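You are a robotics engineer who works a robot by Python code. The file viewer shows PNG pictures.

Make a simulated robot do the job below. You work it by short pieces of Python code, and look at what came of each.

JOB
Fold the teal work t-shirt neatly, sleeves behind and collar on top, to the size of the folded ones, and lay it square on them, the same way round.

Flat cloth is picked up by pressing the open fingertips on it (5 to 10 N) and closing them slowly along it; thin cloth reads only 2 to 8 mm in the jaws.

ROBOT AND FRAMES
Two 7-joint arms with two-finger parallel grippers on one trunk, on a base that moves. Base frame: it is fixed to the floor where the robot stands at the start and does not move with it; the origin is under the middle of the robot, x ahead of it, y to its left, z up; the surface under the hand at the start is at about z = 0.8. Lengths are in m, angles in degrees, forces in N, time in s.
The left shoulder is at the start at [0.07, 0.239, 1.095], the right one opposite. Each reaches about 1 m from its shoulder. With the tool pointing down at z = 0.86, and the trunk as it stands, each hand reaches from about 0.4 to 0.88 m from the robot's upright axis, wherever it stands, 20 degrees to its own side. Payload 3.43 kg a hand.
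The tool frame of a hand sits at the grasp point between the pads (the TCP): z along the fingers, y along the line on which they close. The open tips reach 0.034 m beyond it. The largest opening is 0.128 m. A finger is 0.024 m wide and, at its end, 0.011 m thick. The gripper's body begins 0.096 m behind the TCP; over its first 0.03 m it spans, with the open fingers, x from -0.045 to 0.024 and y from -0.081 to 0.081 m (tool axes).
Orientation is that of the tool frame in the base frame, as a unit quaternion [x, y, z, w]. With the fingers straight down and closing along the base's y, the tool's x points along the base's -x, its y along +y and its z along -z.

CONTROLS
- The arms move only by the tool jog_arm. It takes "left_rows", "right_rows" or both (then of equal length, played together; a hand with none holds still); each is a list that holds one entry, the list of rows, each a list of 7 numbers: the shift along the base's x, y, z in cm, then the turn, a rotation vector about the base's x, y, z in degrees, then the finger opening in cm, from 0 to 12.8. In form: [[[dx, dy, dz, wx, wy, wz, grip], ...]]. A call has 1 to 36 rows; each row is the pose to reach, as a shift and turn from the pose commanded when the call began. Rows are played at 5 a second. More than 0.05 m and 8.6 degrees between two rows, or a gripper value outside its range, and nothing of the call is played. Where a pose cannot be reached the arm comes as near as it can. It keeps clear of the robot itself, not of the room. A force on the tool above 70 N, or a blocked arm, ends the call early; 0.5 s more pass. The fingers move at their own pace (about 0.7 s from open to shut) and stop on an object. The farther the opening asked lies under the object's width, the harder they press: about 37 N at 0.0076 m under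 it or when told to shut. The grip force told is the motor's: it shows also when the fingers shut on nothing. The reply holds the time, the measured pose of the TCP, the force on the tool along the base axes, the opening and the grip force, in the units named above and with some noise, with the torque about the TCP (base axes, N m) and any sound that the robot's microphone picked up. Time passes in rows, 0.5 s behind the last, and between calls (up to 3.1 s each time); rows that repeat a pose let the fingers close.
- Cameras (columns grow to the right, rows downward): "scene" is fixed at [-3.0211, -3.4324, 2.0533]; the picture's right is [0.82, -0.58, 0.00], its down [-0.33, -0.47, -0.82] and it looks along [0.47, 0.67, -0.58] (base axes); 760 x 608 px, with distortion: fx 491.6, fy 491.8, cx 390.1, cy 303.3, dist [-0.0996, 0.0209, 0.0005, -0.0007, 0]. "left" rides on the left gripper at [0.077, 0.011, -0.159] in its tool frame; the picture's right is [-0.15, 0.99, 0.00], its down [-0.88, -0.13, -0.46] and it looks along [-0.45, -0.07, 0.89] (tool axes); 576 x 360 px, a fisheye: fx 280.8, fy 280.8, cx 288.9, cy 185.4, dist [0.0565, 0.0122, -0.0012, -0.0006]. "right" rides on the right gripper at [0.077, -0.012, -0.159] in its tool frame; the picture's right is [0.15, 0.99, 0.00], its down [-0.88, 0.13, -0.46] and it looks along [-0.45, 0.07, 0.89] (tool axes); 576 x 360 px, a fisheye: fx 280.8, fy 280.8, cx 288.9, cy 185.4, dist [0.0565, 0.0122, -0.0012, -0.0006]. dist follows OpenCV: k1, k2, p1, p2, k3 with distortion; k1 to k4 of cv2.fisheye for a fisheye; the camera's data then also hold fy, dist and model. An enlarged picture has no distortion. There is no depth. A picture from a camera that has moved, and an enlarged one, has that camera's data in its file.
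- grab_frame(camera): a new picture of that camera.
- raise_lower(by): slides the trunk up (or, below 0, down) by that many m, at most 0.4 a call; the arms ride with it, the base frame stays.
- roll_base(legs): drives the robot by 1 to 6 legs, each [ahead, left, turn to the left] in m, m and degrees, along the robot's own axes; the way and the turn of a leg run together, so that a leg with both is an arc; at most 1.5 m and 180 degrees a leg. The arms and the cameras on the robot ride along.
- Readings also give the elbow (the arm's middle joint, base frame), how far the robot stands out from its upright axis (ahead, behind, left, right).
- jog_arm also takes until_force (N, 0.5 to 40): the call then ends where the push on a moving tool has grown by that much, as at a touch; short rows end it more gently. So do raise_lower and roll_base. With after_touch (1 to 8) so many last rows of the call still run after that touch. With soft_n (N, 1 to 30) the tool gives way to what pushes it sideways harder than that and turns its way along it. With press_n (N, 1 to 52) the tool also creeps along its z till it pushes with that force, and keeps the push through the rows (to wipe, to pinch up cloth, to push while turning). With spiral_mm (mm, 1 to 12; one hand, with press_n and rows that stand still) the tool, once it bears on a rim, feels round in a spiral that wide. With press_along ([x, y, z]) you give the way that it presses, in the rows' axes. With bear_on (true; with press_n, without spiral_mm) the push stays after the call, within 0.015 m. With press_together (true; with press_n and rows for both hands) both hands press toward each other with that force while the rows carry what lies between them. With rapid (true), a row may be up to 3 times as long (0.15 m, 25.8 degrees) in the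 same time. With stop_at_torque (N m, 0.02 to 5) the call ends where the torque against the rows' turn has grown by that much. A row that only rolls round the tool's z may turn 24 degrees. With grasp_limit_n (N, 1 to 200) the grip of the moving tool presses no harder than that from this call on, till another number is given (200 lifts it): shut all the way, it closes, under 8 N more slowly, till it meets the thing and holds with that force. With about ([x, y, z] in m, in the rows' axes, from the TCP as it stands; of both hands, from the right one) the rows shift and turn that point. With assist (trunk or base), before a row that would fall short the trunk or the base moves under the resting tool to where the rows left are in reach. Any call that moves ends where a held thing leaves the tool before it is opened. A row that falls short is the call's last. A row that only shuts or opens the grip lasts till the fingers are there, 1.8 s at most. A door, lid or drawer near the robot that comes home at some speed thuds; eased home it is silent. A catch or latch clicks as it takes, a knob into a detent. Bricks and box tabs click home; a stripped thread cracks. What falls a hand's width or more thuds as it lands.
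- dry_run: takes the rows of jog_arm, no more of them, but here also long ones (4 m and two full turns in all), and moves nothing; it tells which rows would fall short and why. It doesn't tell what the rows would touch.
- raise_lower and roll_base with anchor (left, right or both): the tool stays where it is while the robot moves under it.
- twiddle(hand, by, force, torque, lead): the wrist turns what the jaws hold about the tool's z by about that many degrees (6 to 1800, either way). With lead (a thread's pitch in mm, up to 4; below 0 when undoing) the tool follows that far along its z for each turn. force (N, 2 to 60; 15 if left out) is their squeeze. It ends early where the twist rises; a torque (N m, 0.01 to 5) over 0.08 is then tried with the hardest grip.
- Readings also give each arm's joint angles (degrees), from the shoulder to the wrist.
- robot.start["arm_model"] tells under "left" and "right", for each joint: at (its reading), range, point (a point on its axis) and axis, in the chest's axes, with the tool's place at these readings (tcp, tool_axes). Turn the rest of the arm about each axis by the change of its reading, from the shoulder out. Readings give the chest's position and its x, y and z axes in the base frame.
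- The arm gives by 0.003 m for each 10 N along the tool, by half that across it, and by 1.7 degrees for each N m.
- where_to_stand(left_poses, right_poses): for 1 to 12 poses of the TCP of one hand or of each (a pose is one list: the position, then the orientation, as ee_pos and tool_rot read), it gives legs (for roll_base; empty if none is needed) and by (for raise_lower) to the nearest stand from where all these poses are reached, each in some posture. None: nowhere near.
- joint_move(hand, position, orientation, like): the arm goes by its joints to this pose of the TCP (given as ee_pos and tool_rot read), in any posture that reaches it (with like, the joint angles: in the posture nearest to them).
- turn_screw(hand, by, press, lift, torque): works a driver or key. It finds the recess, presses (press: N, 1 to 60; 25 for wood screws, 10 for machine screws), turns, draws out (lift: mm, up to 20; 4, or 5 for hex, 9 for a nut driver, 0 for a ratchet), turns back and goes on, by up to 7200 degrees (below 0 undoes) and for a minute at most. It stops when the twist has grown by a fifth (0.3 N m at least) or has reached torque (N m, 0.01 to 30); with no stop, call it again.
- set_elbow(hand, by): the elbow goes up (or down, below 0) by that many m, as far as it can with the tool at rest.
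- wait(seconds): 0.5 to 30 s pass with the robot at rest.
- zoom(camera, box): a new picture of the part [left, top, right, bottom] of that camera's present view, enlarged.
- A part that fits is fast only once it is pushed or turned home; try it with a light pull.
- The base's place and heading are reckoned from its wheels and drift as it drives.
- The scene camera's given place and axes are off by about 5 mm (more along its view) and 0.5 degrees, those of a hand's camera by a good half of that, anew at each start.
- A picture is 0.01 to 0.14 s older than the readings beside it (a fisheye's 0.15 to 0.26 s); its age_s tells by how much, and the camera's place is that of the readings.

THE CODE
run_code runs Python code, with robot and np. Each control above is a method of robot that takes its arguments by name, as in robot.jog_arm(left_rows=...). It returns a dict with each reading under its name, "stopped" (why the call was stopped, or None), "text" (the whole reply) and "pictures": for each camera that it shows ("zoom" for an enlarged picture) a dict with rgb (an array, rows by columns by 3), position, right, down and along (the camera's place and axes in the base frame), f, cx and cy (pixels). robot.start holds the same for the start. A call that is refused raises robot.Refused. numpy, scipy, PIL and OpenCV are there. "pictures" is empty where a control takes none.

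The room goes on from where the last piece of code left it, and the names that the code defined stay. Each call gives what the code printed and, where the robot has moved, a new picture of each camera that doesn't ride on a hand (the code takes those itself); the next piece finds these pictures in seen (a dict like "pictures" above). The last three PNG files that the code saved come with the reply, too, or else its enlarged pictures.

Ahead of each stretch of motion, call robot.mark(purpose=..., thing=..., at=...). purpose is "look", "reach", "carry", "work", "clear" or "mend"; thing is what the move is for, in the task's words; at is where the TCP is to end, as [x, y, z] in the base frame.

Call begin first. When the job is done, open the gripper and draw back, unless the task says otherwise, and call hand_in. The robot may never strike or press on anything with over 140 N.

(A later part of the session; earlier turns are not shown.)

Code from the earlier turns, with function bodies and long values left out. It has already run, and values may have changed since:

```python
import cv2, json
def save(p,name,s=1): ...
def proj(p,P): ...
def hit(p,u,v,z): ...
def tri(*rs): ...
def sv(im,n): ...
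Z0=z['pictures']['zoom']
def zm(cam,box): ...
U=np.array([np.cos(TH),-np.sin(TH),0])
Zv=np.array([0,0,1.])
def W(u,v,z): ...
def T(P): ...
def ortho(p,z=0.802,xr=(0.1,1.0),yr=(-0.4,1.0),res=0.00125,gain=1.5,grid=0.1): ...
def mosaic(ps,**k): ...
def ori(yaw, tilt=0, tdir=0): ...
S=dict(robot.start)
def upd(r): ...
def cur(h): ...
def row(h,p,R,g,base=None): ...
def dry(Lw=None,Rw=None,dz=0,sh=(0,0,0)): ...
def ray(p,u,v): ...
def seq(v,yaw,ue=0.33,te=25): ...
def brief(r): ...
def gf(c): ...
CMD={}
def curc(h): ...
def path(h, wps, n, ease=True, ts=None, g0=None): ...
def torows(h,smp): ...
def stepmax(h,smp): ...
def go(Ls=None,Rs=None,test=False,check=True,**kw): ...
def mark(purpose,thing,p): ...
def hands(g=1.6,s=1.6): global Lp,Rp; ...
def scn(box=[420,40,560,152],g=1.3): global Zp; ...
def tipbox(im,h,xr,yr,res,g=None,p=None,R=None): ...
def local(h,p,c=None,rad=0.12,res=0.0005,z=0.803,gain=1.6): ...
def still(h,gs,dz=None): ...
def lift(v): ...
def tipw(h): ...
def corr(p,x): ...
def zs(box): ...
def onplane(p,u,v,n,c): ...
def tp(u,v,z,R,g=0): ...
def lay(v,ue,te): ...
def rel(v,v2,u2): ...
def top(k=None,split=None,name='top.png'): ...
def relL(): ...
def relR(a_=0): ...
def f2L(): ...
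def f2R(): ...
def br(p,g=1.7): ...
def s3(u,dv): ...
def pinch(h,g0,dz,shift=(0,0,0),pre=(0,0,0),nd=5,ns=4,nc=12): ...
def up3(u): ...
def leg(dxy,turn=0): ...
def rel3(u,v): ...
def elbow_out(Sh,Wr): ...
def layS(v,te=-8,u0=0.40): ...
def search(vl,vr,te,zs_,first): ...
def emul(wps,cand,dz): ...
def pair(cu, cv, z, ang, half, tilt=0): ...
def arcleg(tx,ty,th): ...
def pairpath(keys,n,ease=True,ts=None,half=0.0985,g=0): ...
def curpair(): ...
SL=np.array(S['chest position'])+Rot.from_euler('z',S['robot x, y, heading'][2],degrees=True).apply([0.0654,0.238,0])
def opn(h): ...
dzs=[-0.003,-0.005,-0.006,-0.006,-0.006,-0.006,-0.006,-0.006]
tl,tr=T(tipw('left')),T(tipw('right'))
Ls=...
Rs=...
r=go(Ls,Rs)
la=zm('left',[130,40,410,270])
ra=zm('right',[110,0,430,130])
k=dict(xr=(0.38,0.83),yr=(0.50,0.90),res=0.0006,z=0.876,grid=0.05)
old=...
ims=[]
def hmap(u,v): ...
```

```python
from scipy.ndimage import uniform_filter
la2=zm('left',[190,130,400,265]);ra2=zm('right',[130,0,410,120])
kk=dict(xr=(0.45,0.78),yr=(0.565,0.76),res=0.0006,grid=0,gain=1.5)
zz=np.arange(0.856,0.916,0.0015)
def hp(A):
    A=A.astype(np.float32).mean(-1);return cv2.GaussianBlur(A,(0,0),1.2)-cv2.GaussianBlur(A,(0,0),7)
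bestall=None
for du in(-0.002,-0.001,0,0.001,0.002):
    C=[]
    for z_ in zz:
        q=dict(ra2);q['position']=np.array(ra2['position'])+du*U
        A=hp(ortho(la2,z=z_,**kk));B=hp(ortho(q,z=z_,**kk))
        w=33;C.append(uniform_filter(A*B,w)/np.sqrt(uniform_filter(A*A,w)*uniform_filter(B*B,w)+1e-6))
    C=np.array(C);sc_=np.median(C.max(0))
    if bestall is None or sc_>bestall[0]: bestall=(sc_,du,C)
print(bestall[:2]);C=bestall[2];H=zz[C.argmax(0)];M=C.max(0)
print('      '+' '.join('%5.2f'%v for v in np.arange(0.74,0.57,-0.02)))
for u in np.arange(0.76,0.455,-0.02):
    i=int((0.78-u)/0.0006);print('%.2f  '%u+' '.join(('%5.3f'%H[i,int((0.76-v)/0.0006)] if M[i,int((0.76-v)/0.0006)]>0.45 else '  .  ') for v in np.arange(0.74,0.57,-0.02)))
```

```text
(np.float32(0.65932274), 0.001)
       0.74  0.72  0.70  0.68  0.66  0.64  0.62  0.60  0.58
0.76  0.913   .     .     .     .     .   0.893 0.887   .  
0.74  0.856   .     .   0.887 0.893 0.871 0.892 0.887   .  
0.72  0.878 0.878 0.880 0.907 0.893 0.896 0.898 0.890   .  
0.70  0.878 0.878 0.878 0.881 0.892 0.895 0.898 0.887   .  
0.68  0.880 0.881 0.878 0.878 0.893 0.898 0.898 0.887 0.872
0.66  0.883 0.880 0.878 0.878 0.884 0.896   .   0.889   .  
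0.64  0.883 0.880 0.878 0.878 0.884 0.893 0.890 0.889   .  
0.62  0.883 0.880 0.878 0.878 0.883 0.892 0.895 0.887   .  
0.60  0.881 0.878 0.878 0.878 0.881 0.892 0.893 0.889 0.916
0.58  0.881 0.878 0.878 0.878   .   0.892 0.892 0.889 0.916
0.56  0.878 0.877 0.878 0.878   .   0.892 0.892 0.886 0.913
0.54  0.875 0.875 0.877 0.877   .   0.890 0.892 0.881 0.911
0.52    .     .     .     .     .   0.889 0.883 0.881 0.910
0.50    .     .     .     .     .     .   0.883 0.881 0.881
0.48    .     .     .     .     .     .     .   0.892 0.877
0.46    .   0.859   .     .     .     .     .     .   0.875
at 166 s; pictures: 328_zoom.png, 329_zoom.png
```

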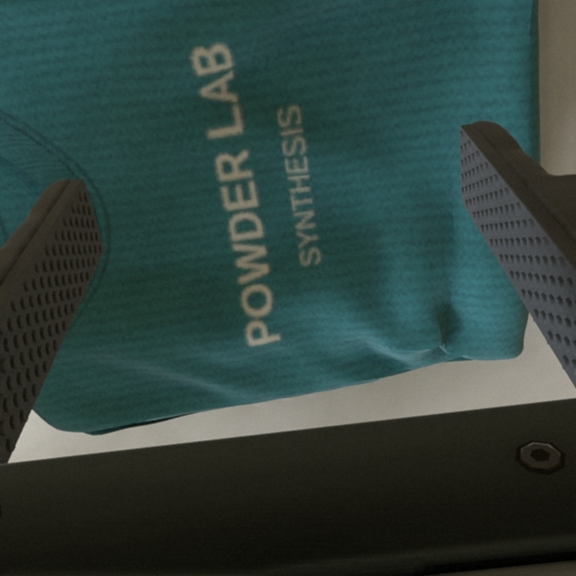

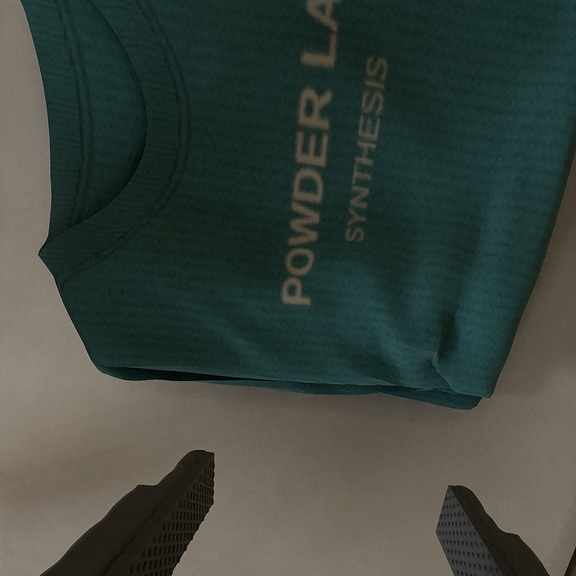

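```python
Rs=path('right',[tp(0.652,0.615,0.935,ori(-91.7),9),tp(0.652,0.63,0.884,ori(-91.7),9)],9,ts=[0.62,1])
mark('work','folded teal work t-shirt',W(0.652,0.63,0.903))
r=go(None,Rs)
if r:
    r=go(None,still('right',[9]*7,[-0.005,-0.009,-0.012,-0.013,-0.013,-0.013,-0.013]),press_n=10)
    t0=T(tipw('right'));print(t0)
    Rs=path('right',[tp(0.652,0.63,t0[2]+0.045,ori(-91.7),9.5),tp(0.645,0.60,1.0,ori(-91.7),11.5),tp(0.63,0.565,1.08,ori(-91.7),12.8)],10)
    mark('clear','folded teal work t-shirt',Rs[-1][0])
    r=go(None,Rs)
    hands();sv(br(zs([438,90,470,108]),2.2),'c.png')
    la=zm('left',[130,40,410,270]);ra=zm('right',[110,0,430,130]);ims=[]
    for q,g_ in((la,1.9),(ra,2.2)):
        im=ortho(q,gain=g_,**k)
        cv2.polylines(im,[np.array([[(0.90-v)/0.0006,(0.83-u)/0.0006] for u,v in old]).astype(np.int32)],True,(255,0,255),1);ims.append(im)
    sv(np.hstack(ims),'a.png')
    for u,v in((0.61,0.63),(0.61,0.68),(0.645,0.72),(0.68,0.63)): print(u,v,hmap(u,v))
```

```text
t 167.8 stopped None
  left uvz [0.6492 0.7852 1.0891] F [-1.8, 3.9, -1.2] gap 0.0994 gf 0.0 q [116.9, 36.1, -117.0, 78.1, 113.3, -84.4, -76.4] elb [0.357, 0.823, 1.346]
  right uvz [0.6522 0.6296 0.9162] F [2.5, -3.7, 2.6] gap 0.0904 gf 0.1 q [102.3, -11.3, -120.4, 62.4, -62.9, 68.0, -2.7] elb [0.61, 0.278, 1.267]
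  base [0.1119, 0.2551, 17.4] chest [0.1199, 0.2597, 1.1948] [0.77, 0.3, 0.56, 0.31]
t 169.7 stopped None
  left uvz [0.6489 0.7849 1.0894] F [-1.8, 4.3, -1.1] gap 0.0994 gf 0.0 q [116.8, 36.0, -117.0, 78.0, 113.3, -84.4, -76.5] elb [0.357, 0.823, 1.346]
  right uvz [0.6517 0.6298 0.9056] F [2.0, -3.9, 8.8] gap 0.0904 gf 0.0 q [101.3, -11.5, -120.8, 62.0, -63.4, 67.3, -2.6] elb [0.61, 0.279, 1.26]
  base [0.1119, 0.2551, 17.4] chest [0.1192, 0.2592, 1.1949] [0.77, 0.3, 0.56, 0.31]
[0.65185433 0.62976141 0.87160054]
t 172.1 stopped None
  left uvz [0.6492 0.7855 1.0891] F [-1.9, 4.3, -1.0] gap 0.0994 gf 0.1 q [116.7, 36.1, -117.0, 78.0, 113.2, -84.2, -76.5] elb [0.357, 0.823, 1.347]
  right uvz [0.63   0.5651 1.1103] F [2.9, -3.0, 1.8] gap 0.1271 gf 0.1 q [120.0, -0.7, -111.8, 77.0, -55.4, 78.1, 0.3] elb [0.602, 0.196, 1.401]
  base [0.1119, 0.2551, 17.4] chest [0.1197, 0.2594, 1.1965] [0.77, 0.3, 0.56, 0.3]
0.61 0.63 (np.float64(0.934), np.float64(0.888))
0.61 0.68 (np.float64(0.867), np.float64(0.878))
0.645 0.72 (np.float64(0.731), np.float64(0.88))
0.68 0.63 (np.float64(0.427), np.float64(0.886))
at 172 s; pictures: scene, hands.png, c.png, a.png
```

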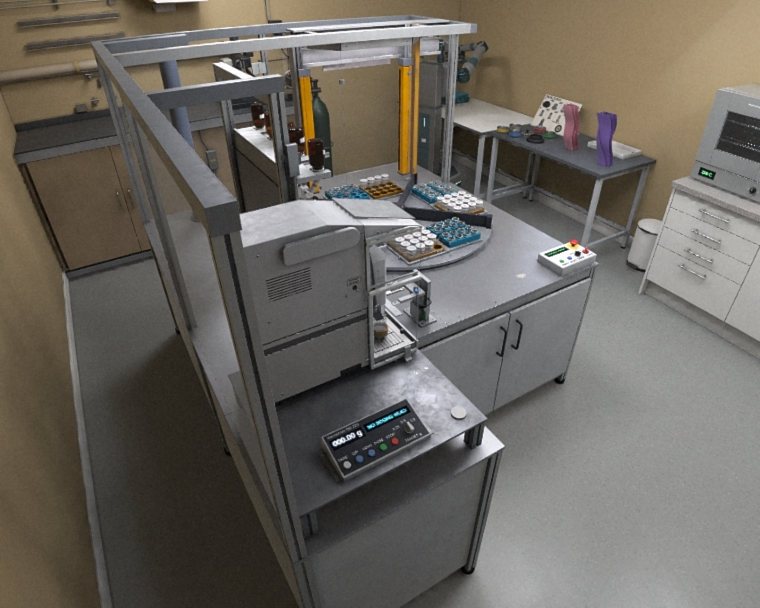

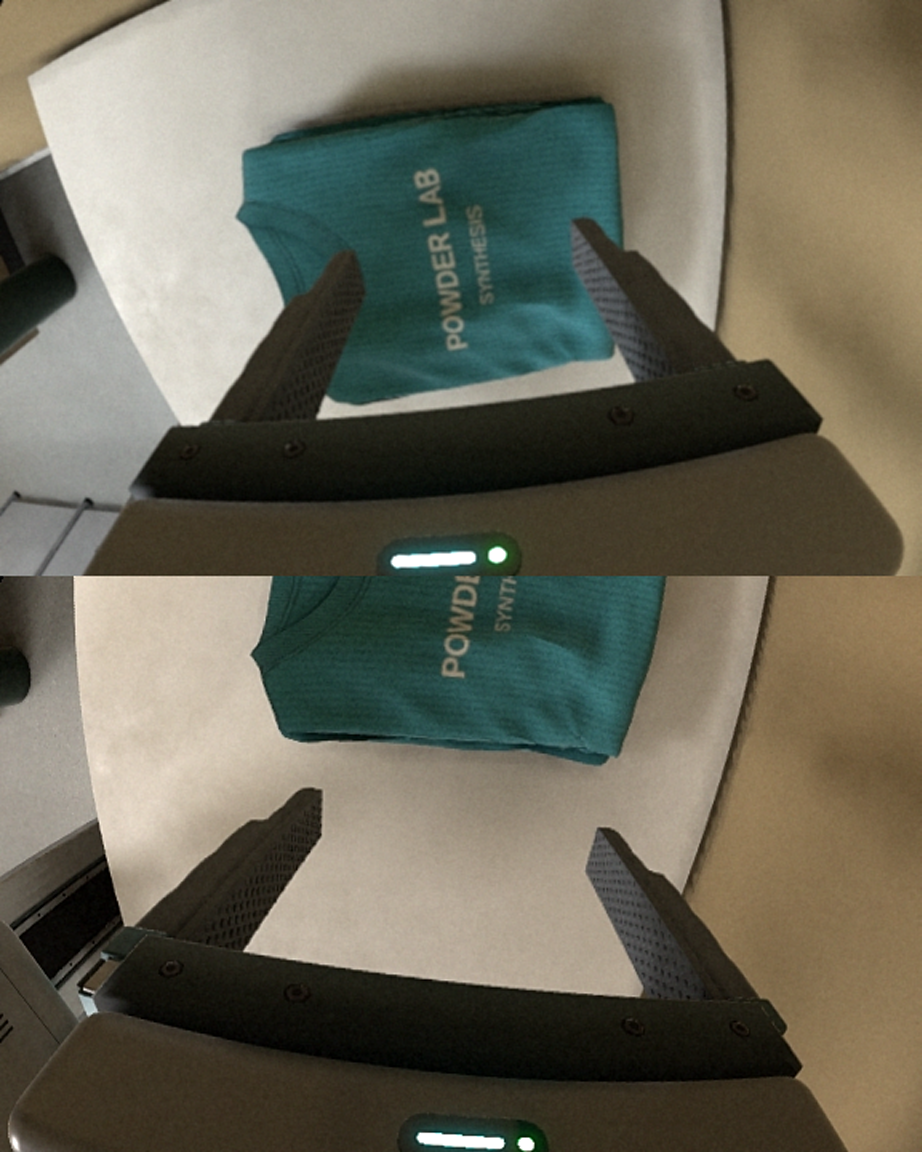

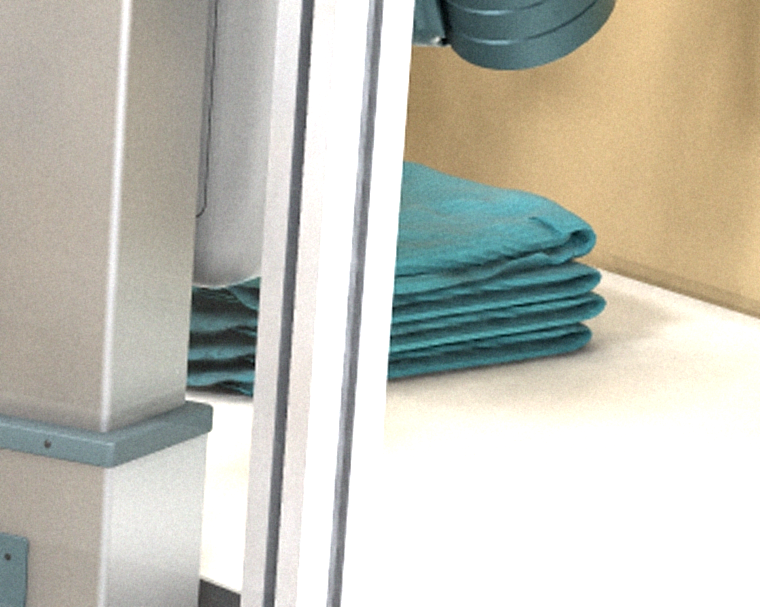

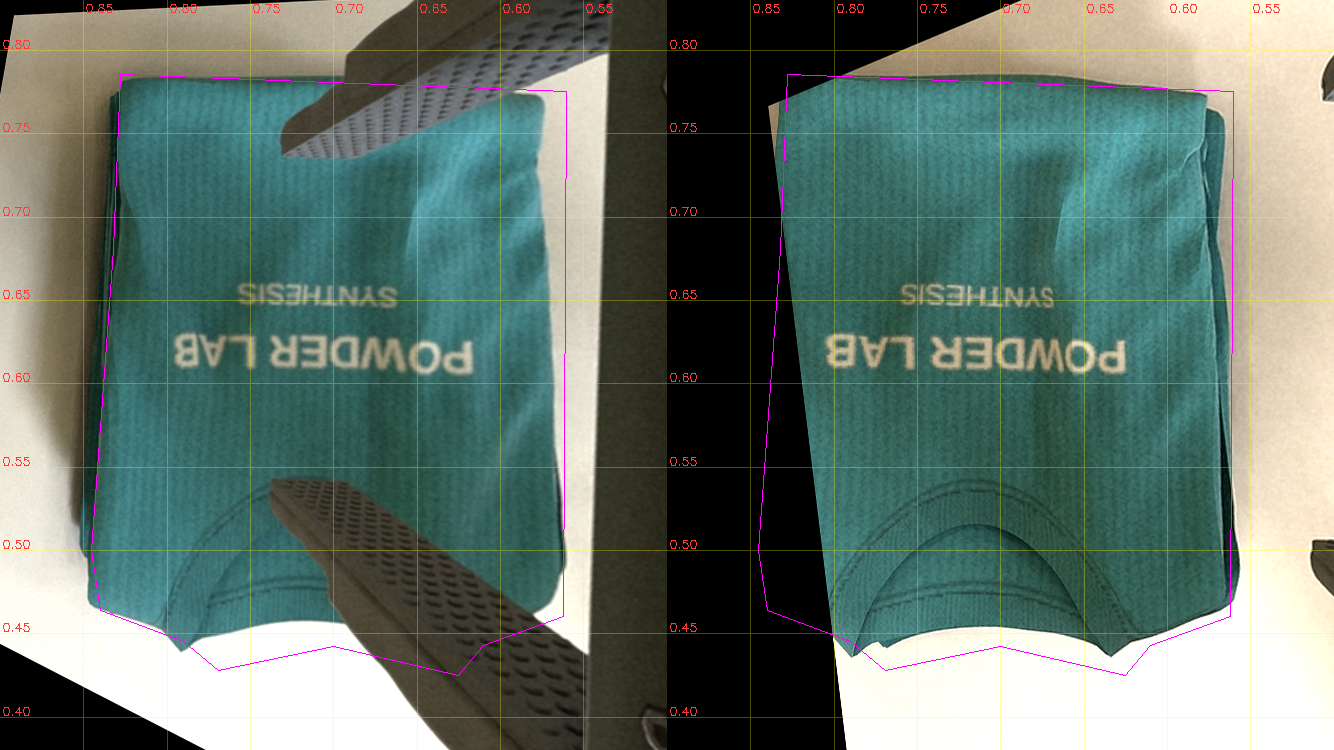

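```python
mark('clear','folded teal work t-shirt',np.array(S['left_ee_pos'])-0.22*np.array([np.cos(np.radians(17.4)),np.sin(np.radians(17.4)),0]))
r=brief(robot.roll_base(legs=[[-0.22,0,0]]));CMD.clear()
la=zm('left',[240,20,500,250])
sv(cv2.resize(br(la,1.9),None,fx=1.4,fy=1.4),'a.png')
sv(br(zs([425,88,465,112]),2.0),'b.png')
sv(np.vstack([br(Z0,1.2)[280:],br(zm('scene',[420,40,560,152]),1.2)[280:]]),'c.png')
```

```text
t 174.2 stopped None
  left uvz [0.4397 0.7066 1.091 ] F [-1.8, 4.0, -1.0] gap 0.0994 gf 0.1 q [116.9, 36.2, -117.1, 78.5, 113.0, -84.2, -76.2] elb [0.145, 0.757, 1.348]
  right uvz [0.4213 0.4869 1.1121] F [3.2, -2.9, 2.0] gap 0.1271 gf 0.0 q [120.1, -0.7, -111.7, 77.1, -55.3, 78.1, 0.4] elb [0.391, 0.1301, 1.401]
  base [-0.0955, 0.1868, 17.7] chest [-0.0922, 0.1919, 1.1966] [0.76, 0.3, 0.56, 0.3]
at 174 s; pictures: scene, a.png, b.png, c.png
```

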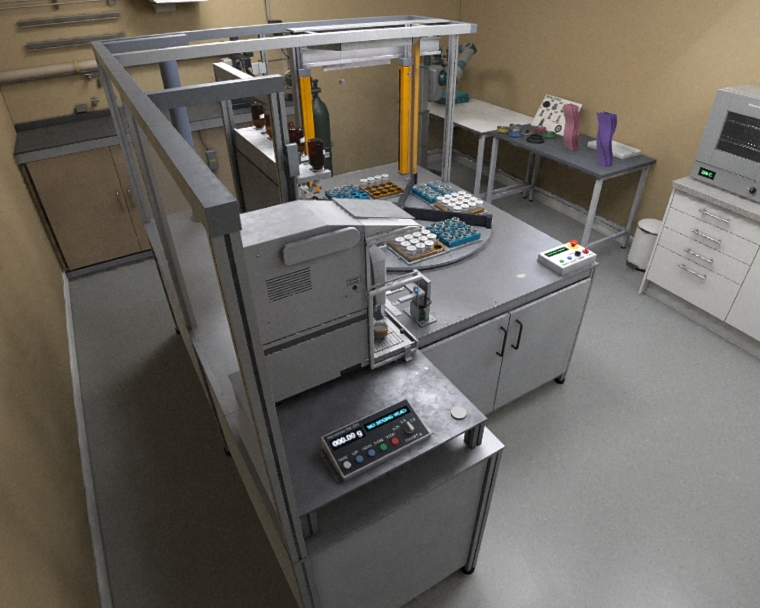

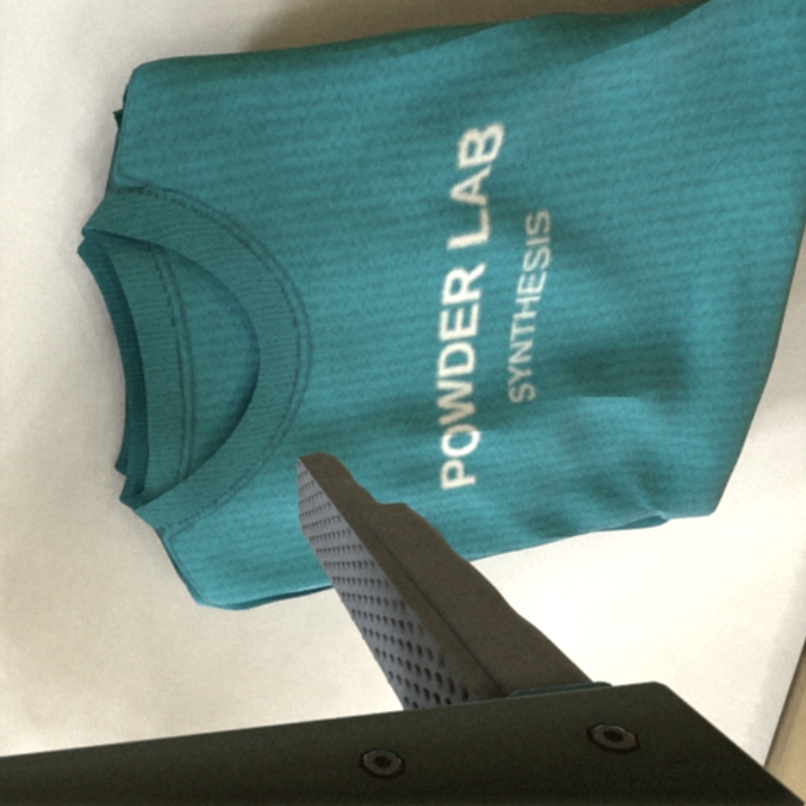

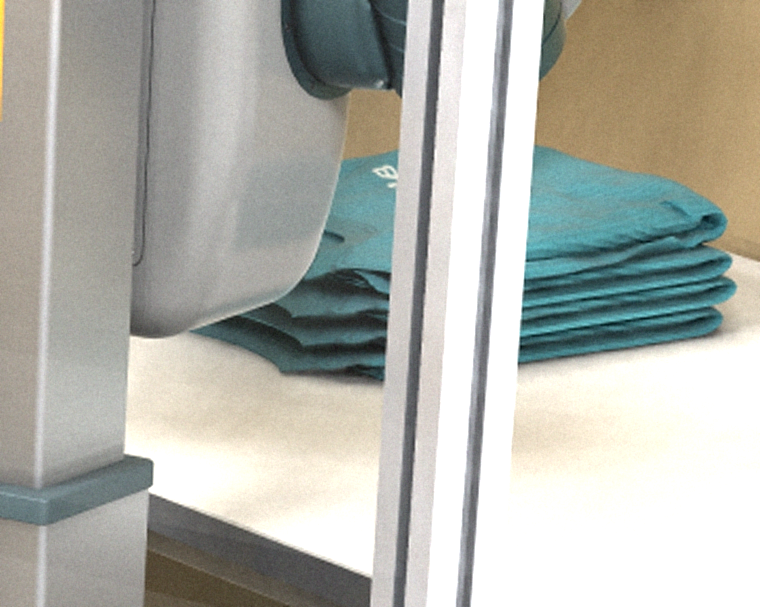

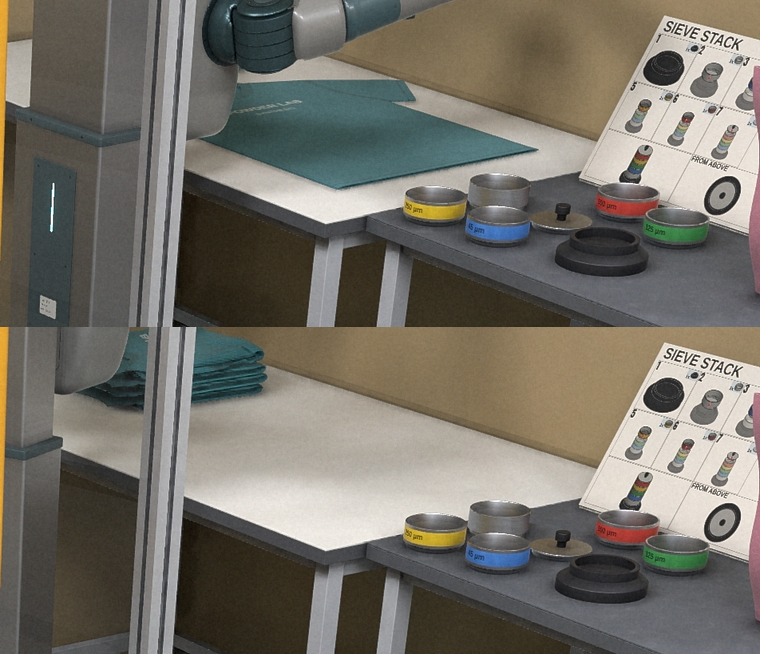

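Request:
hand_in()

```text
Handed in.
```

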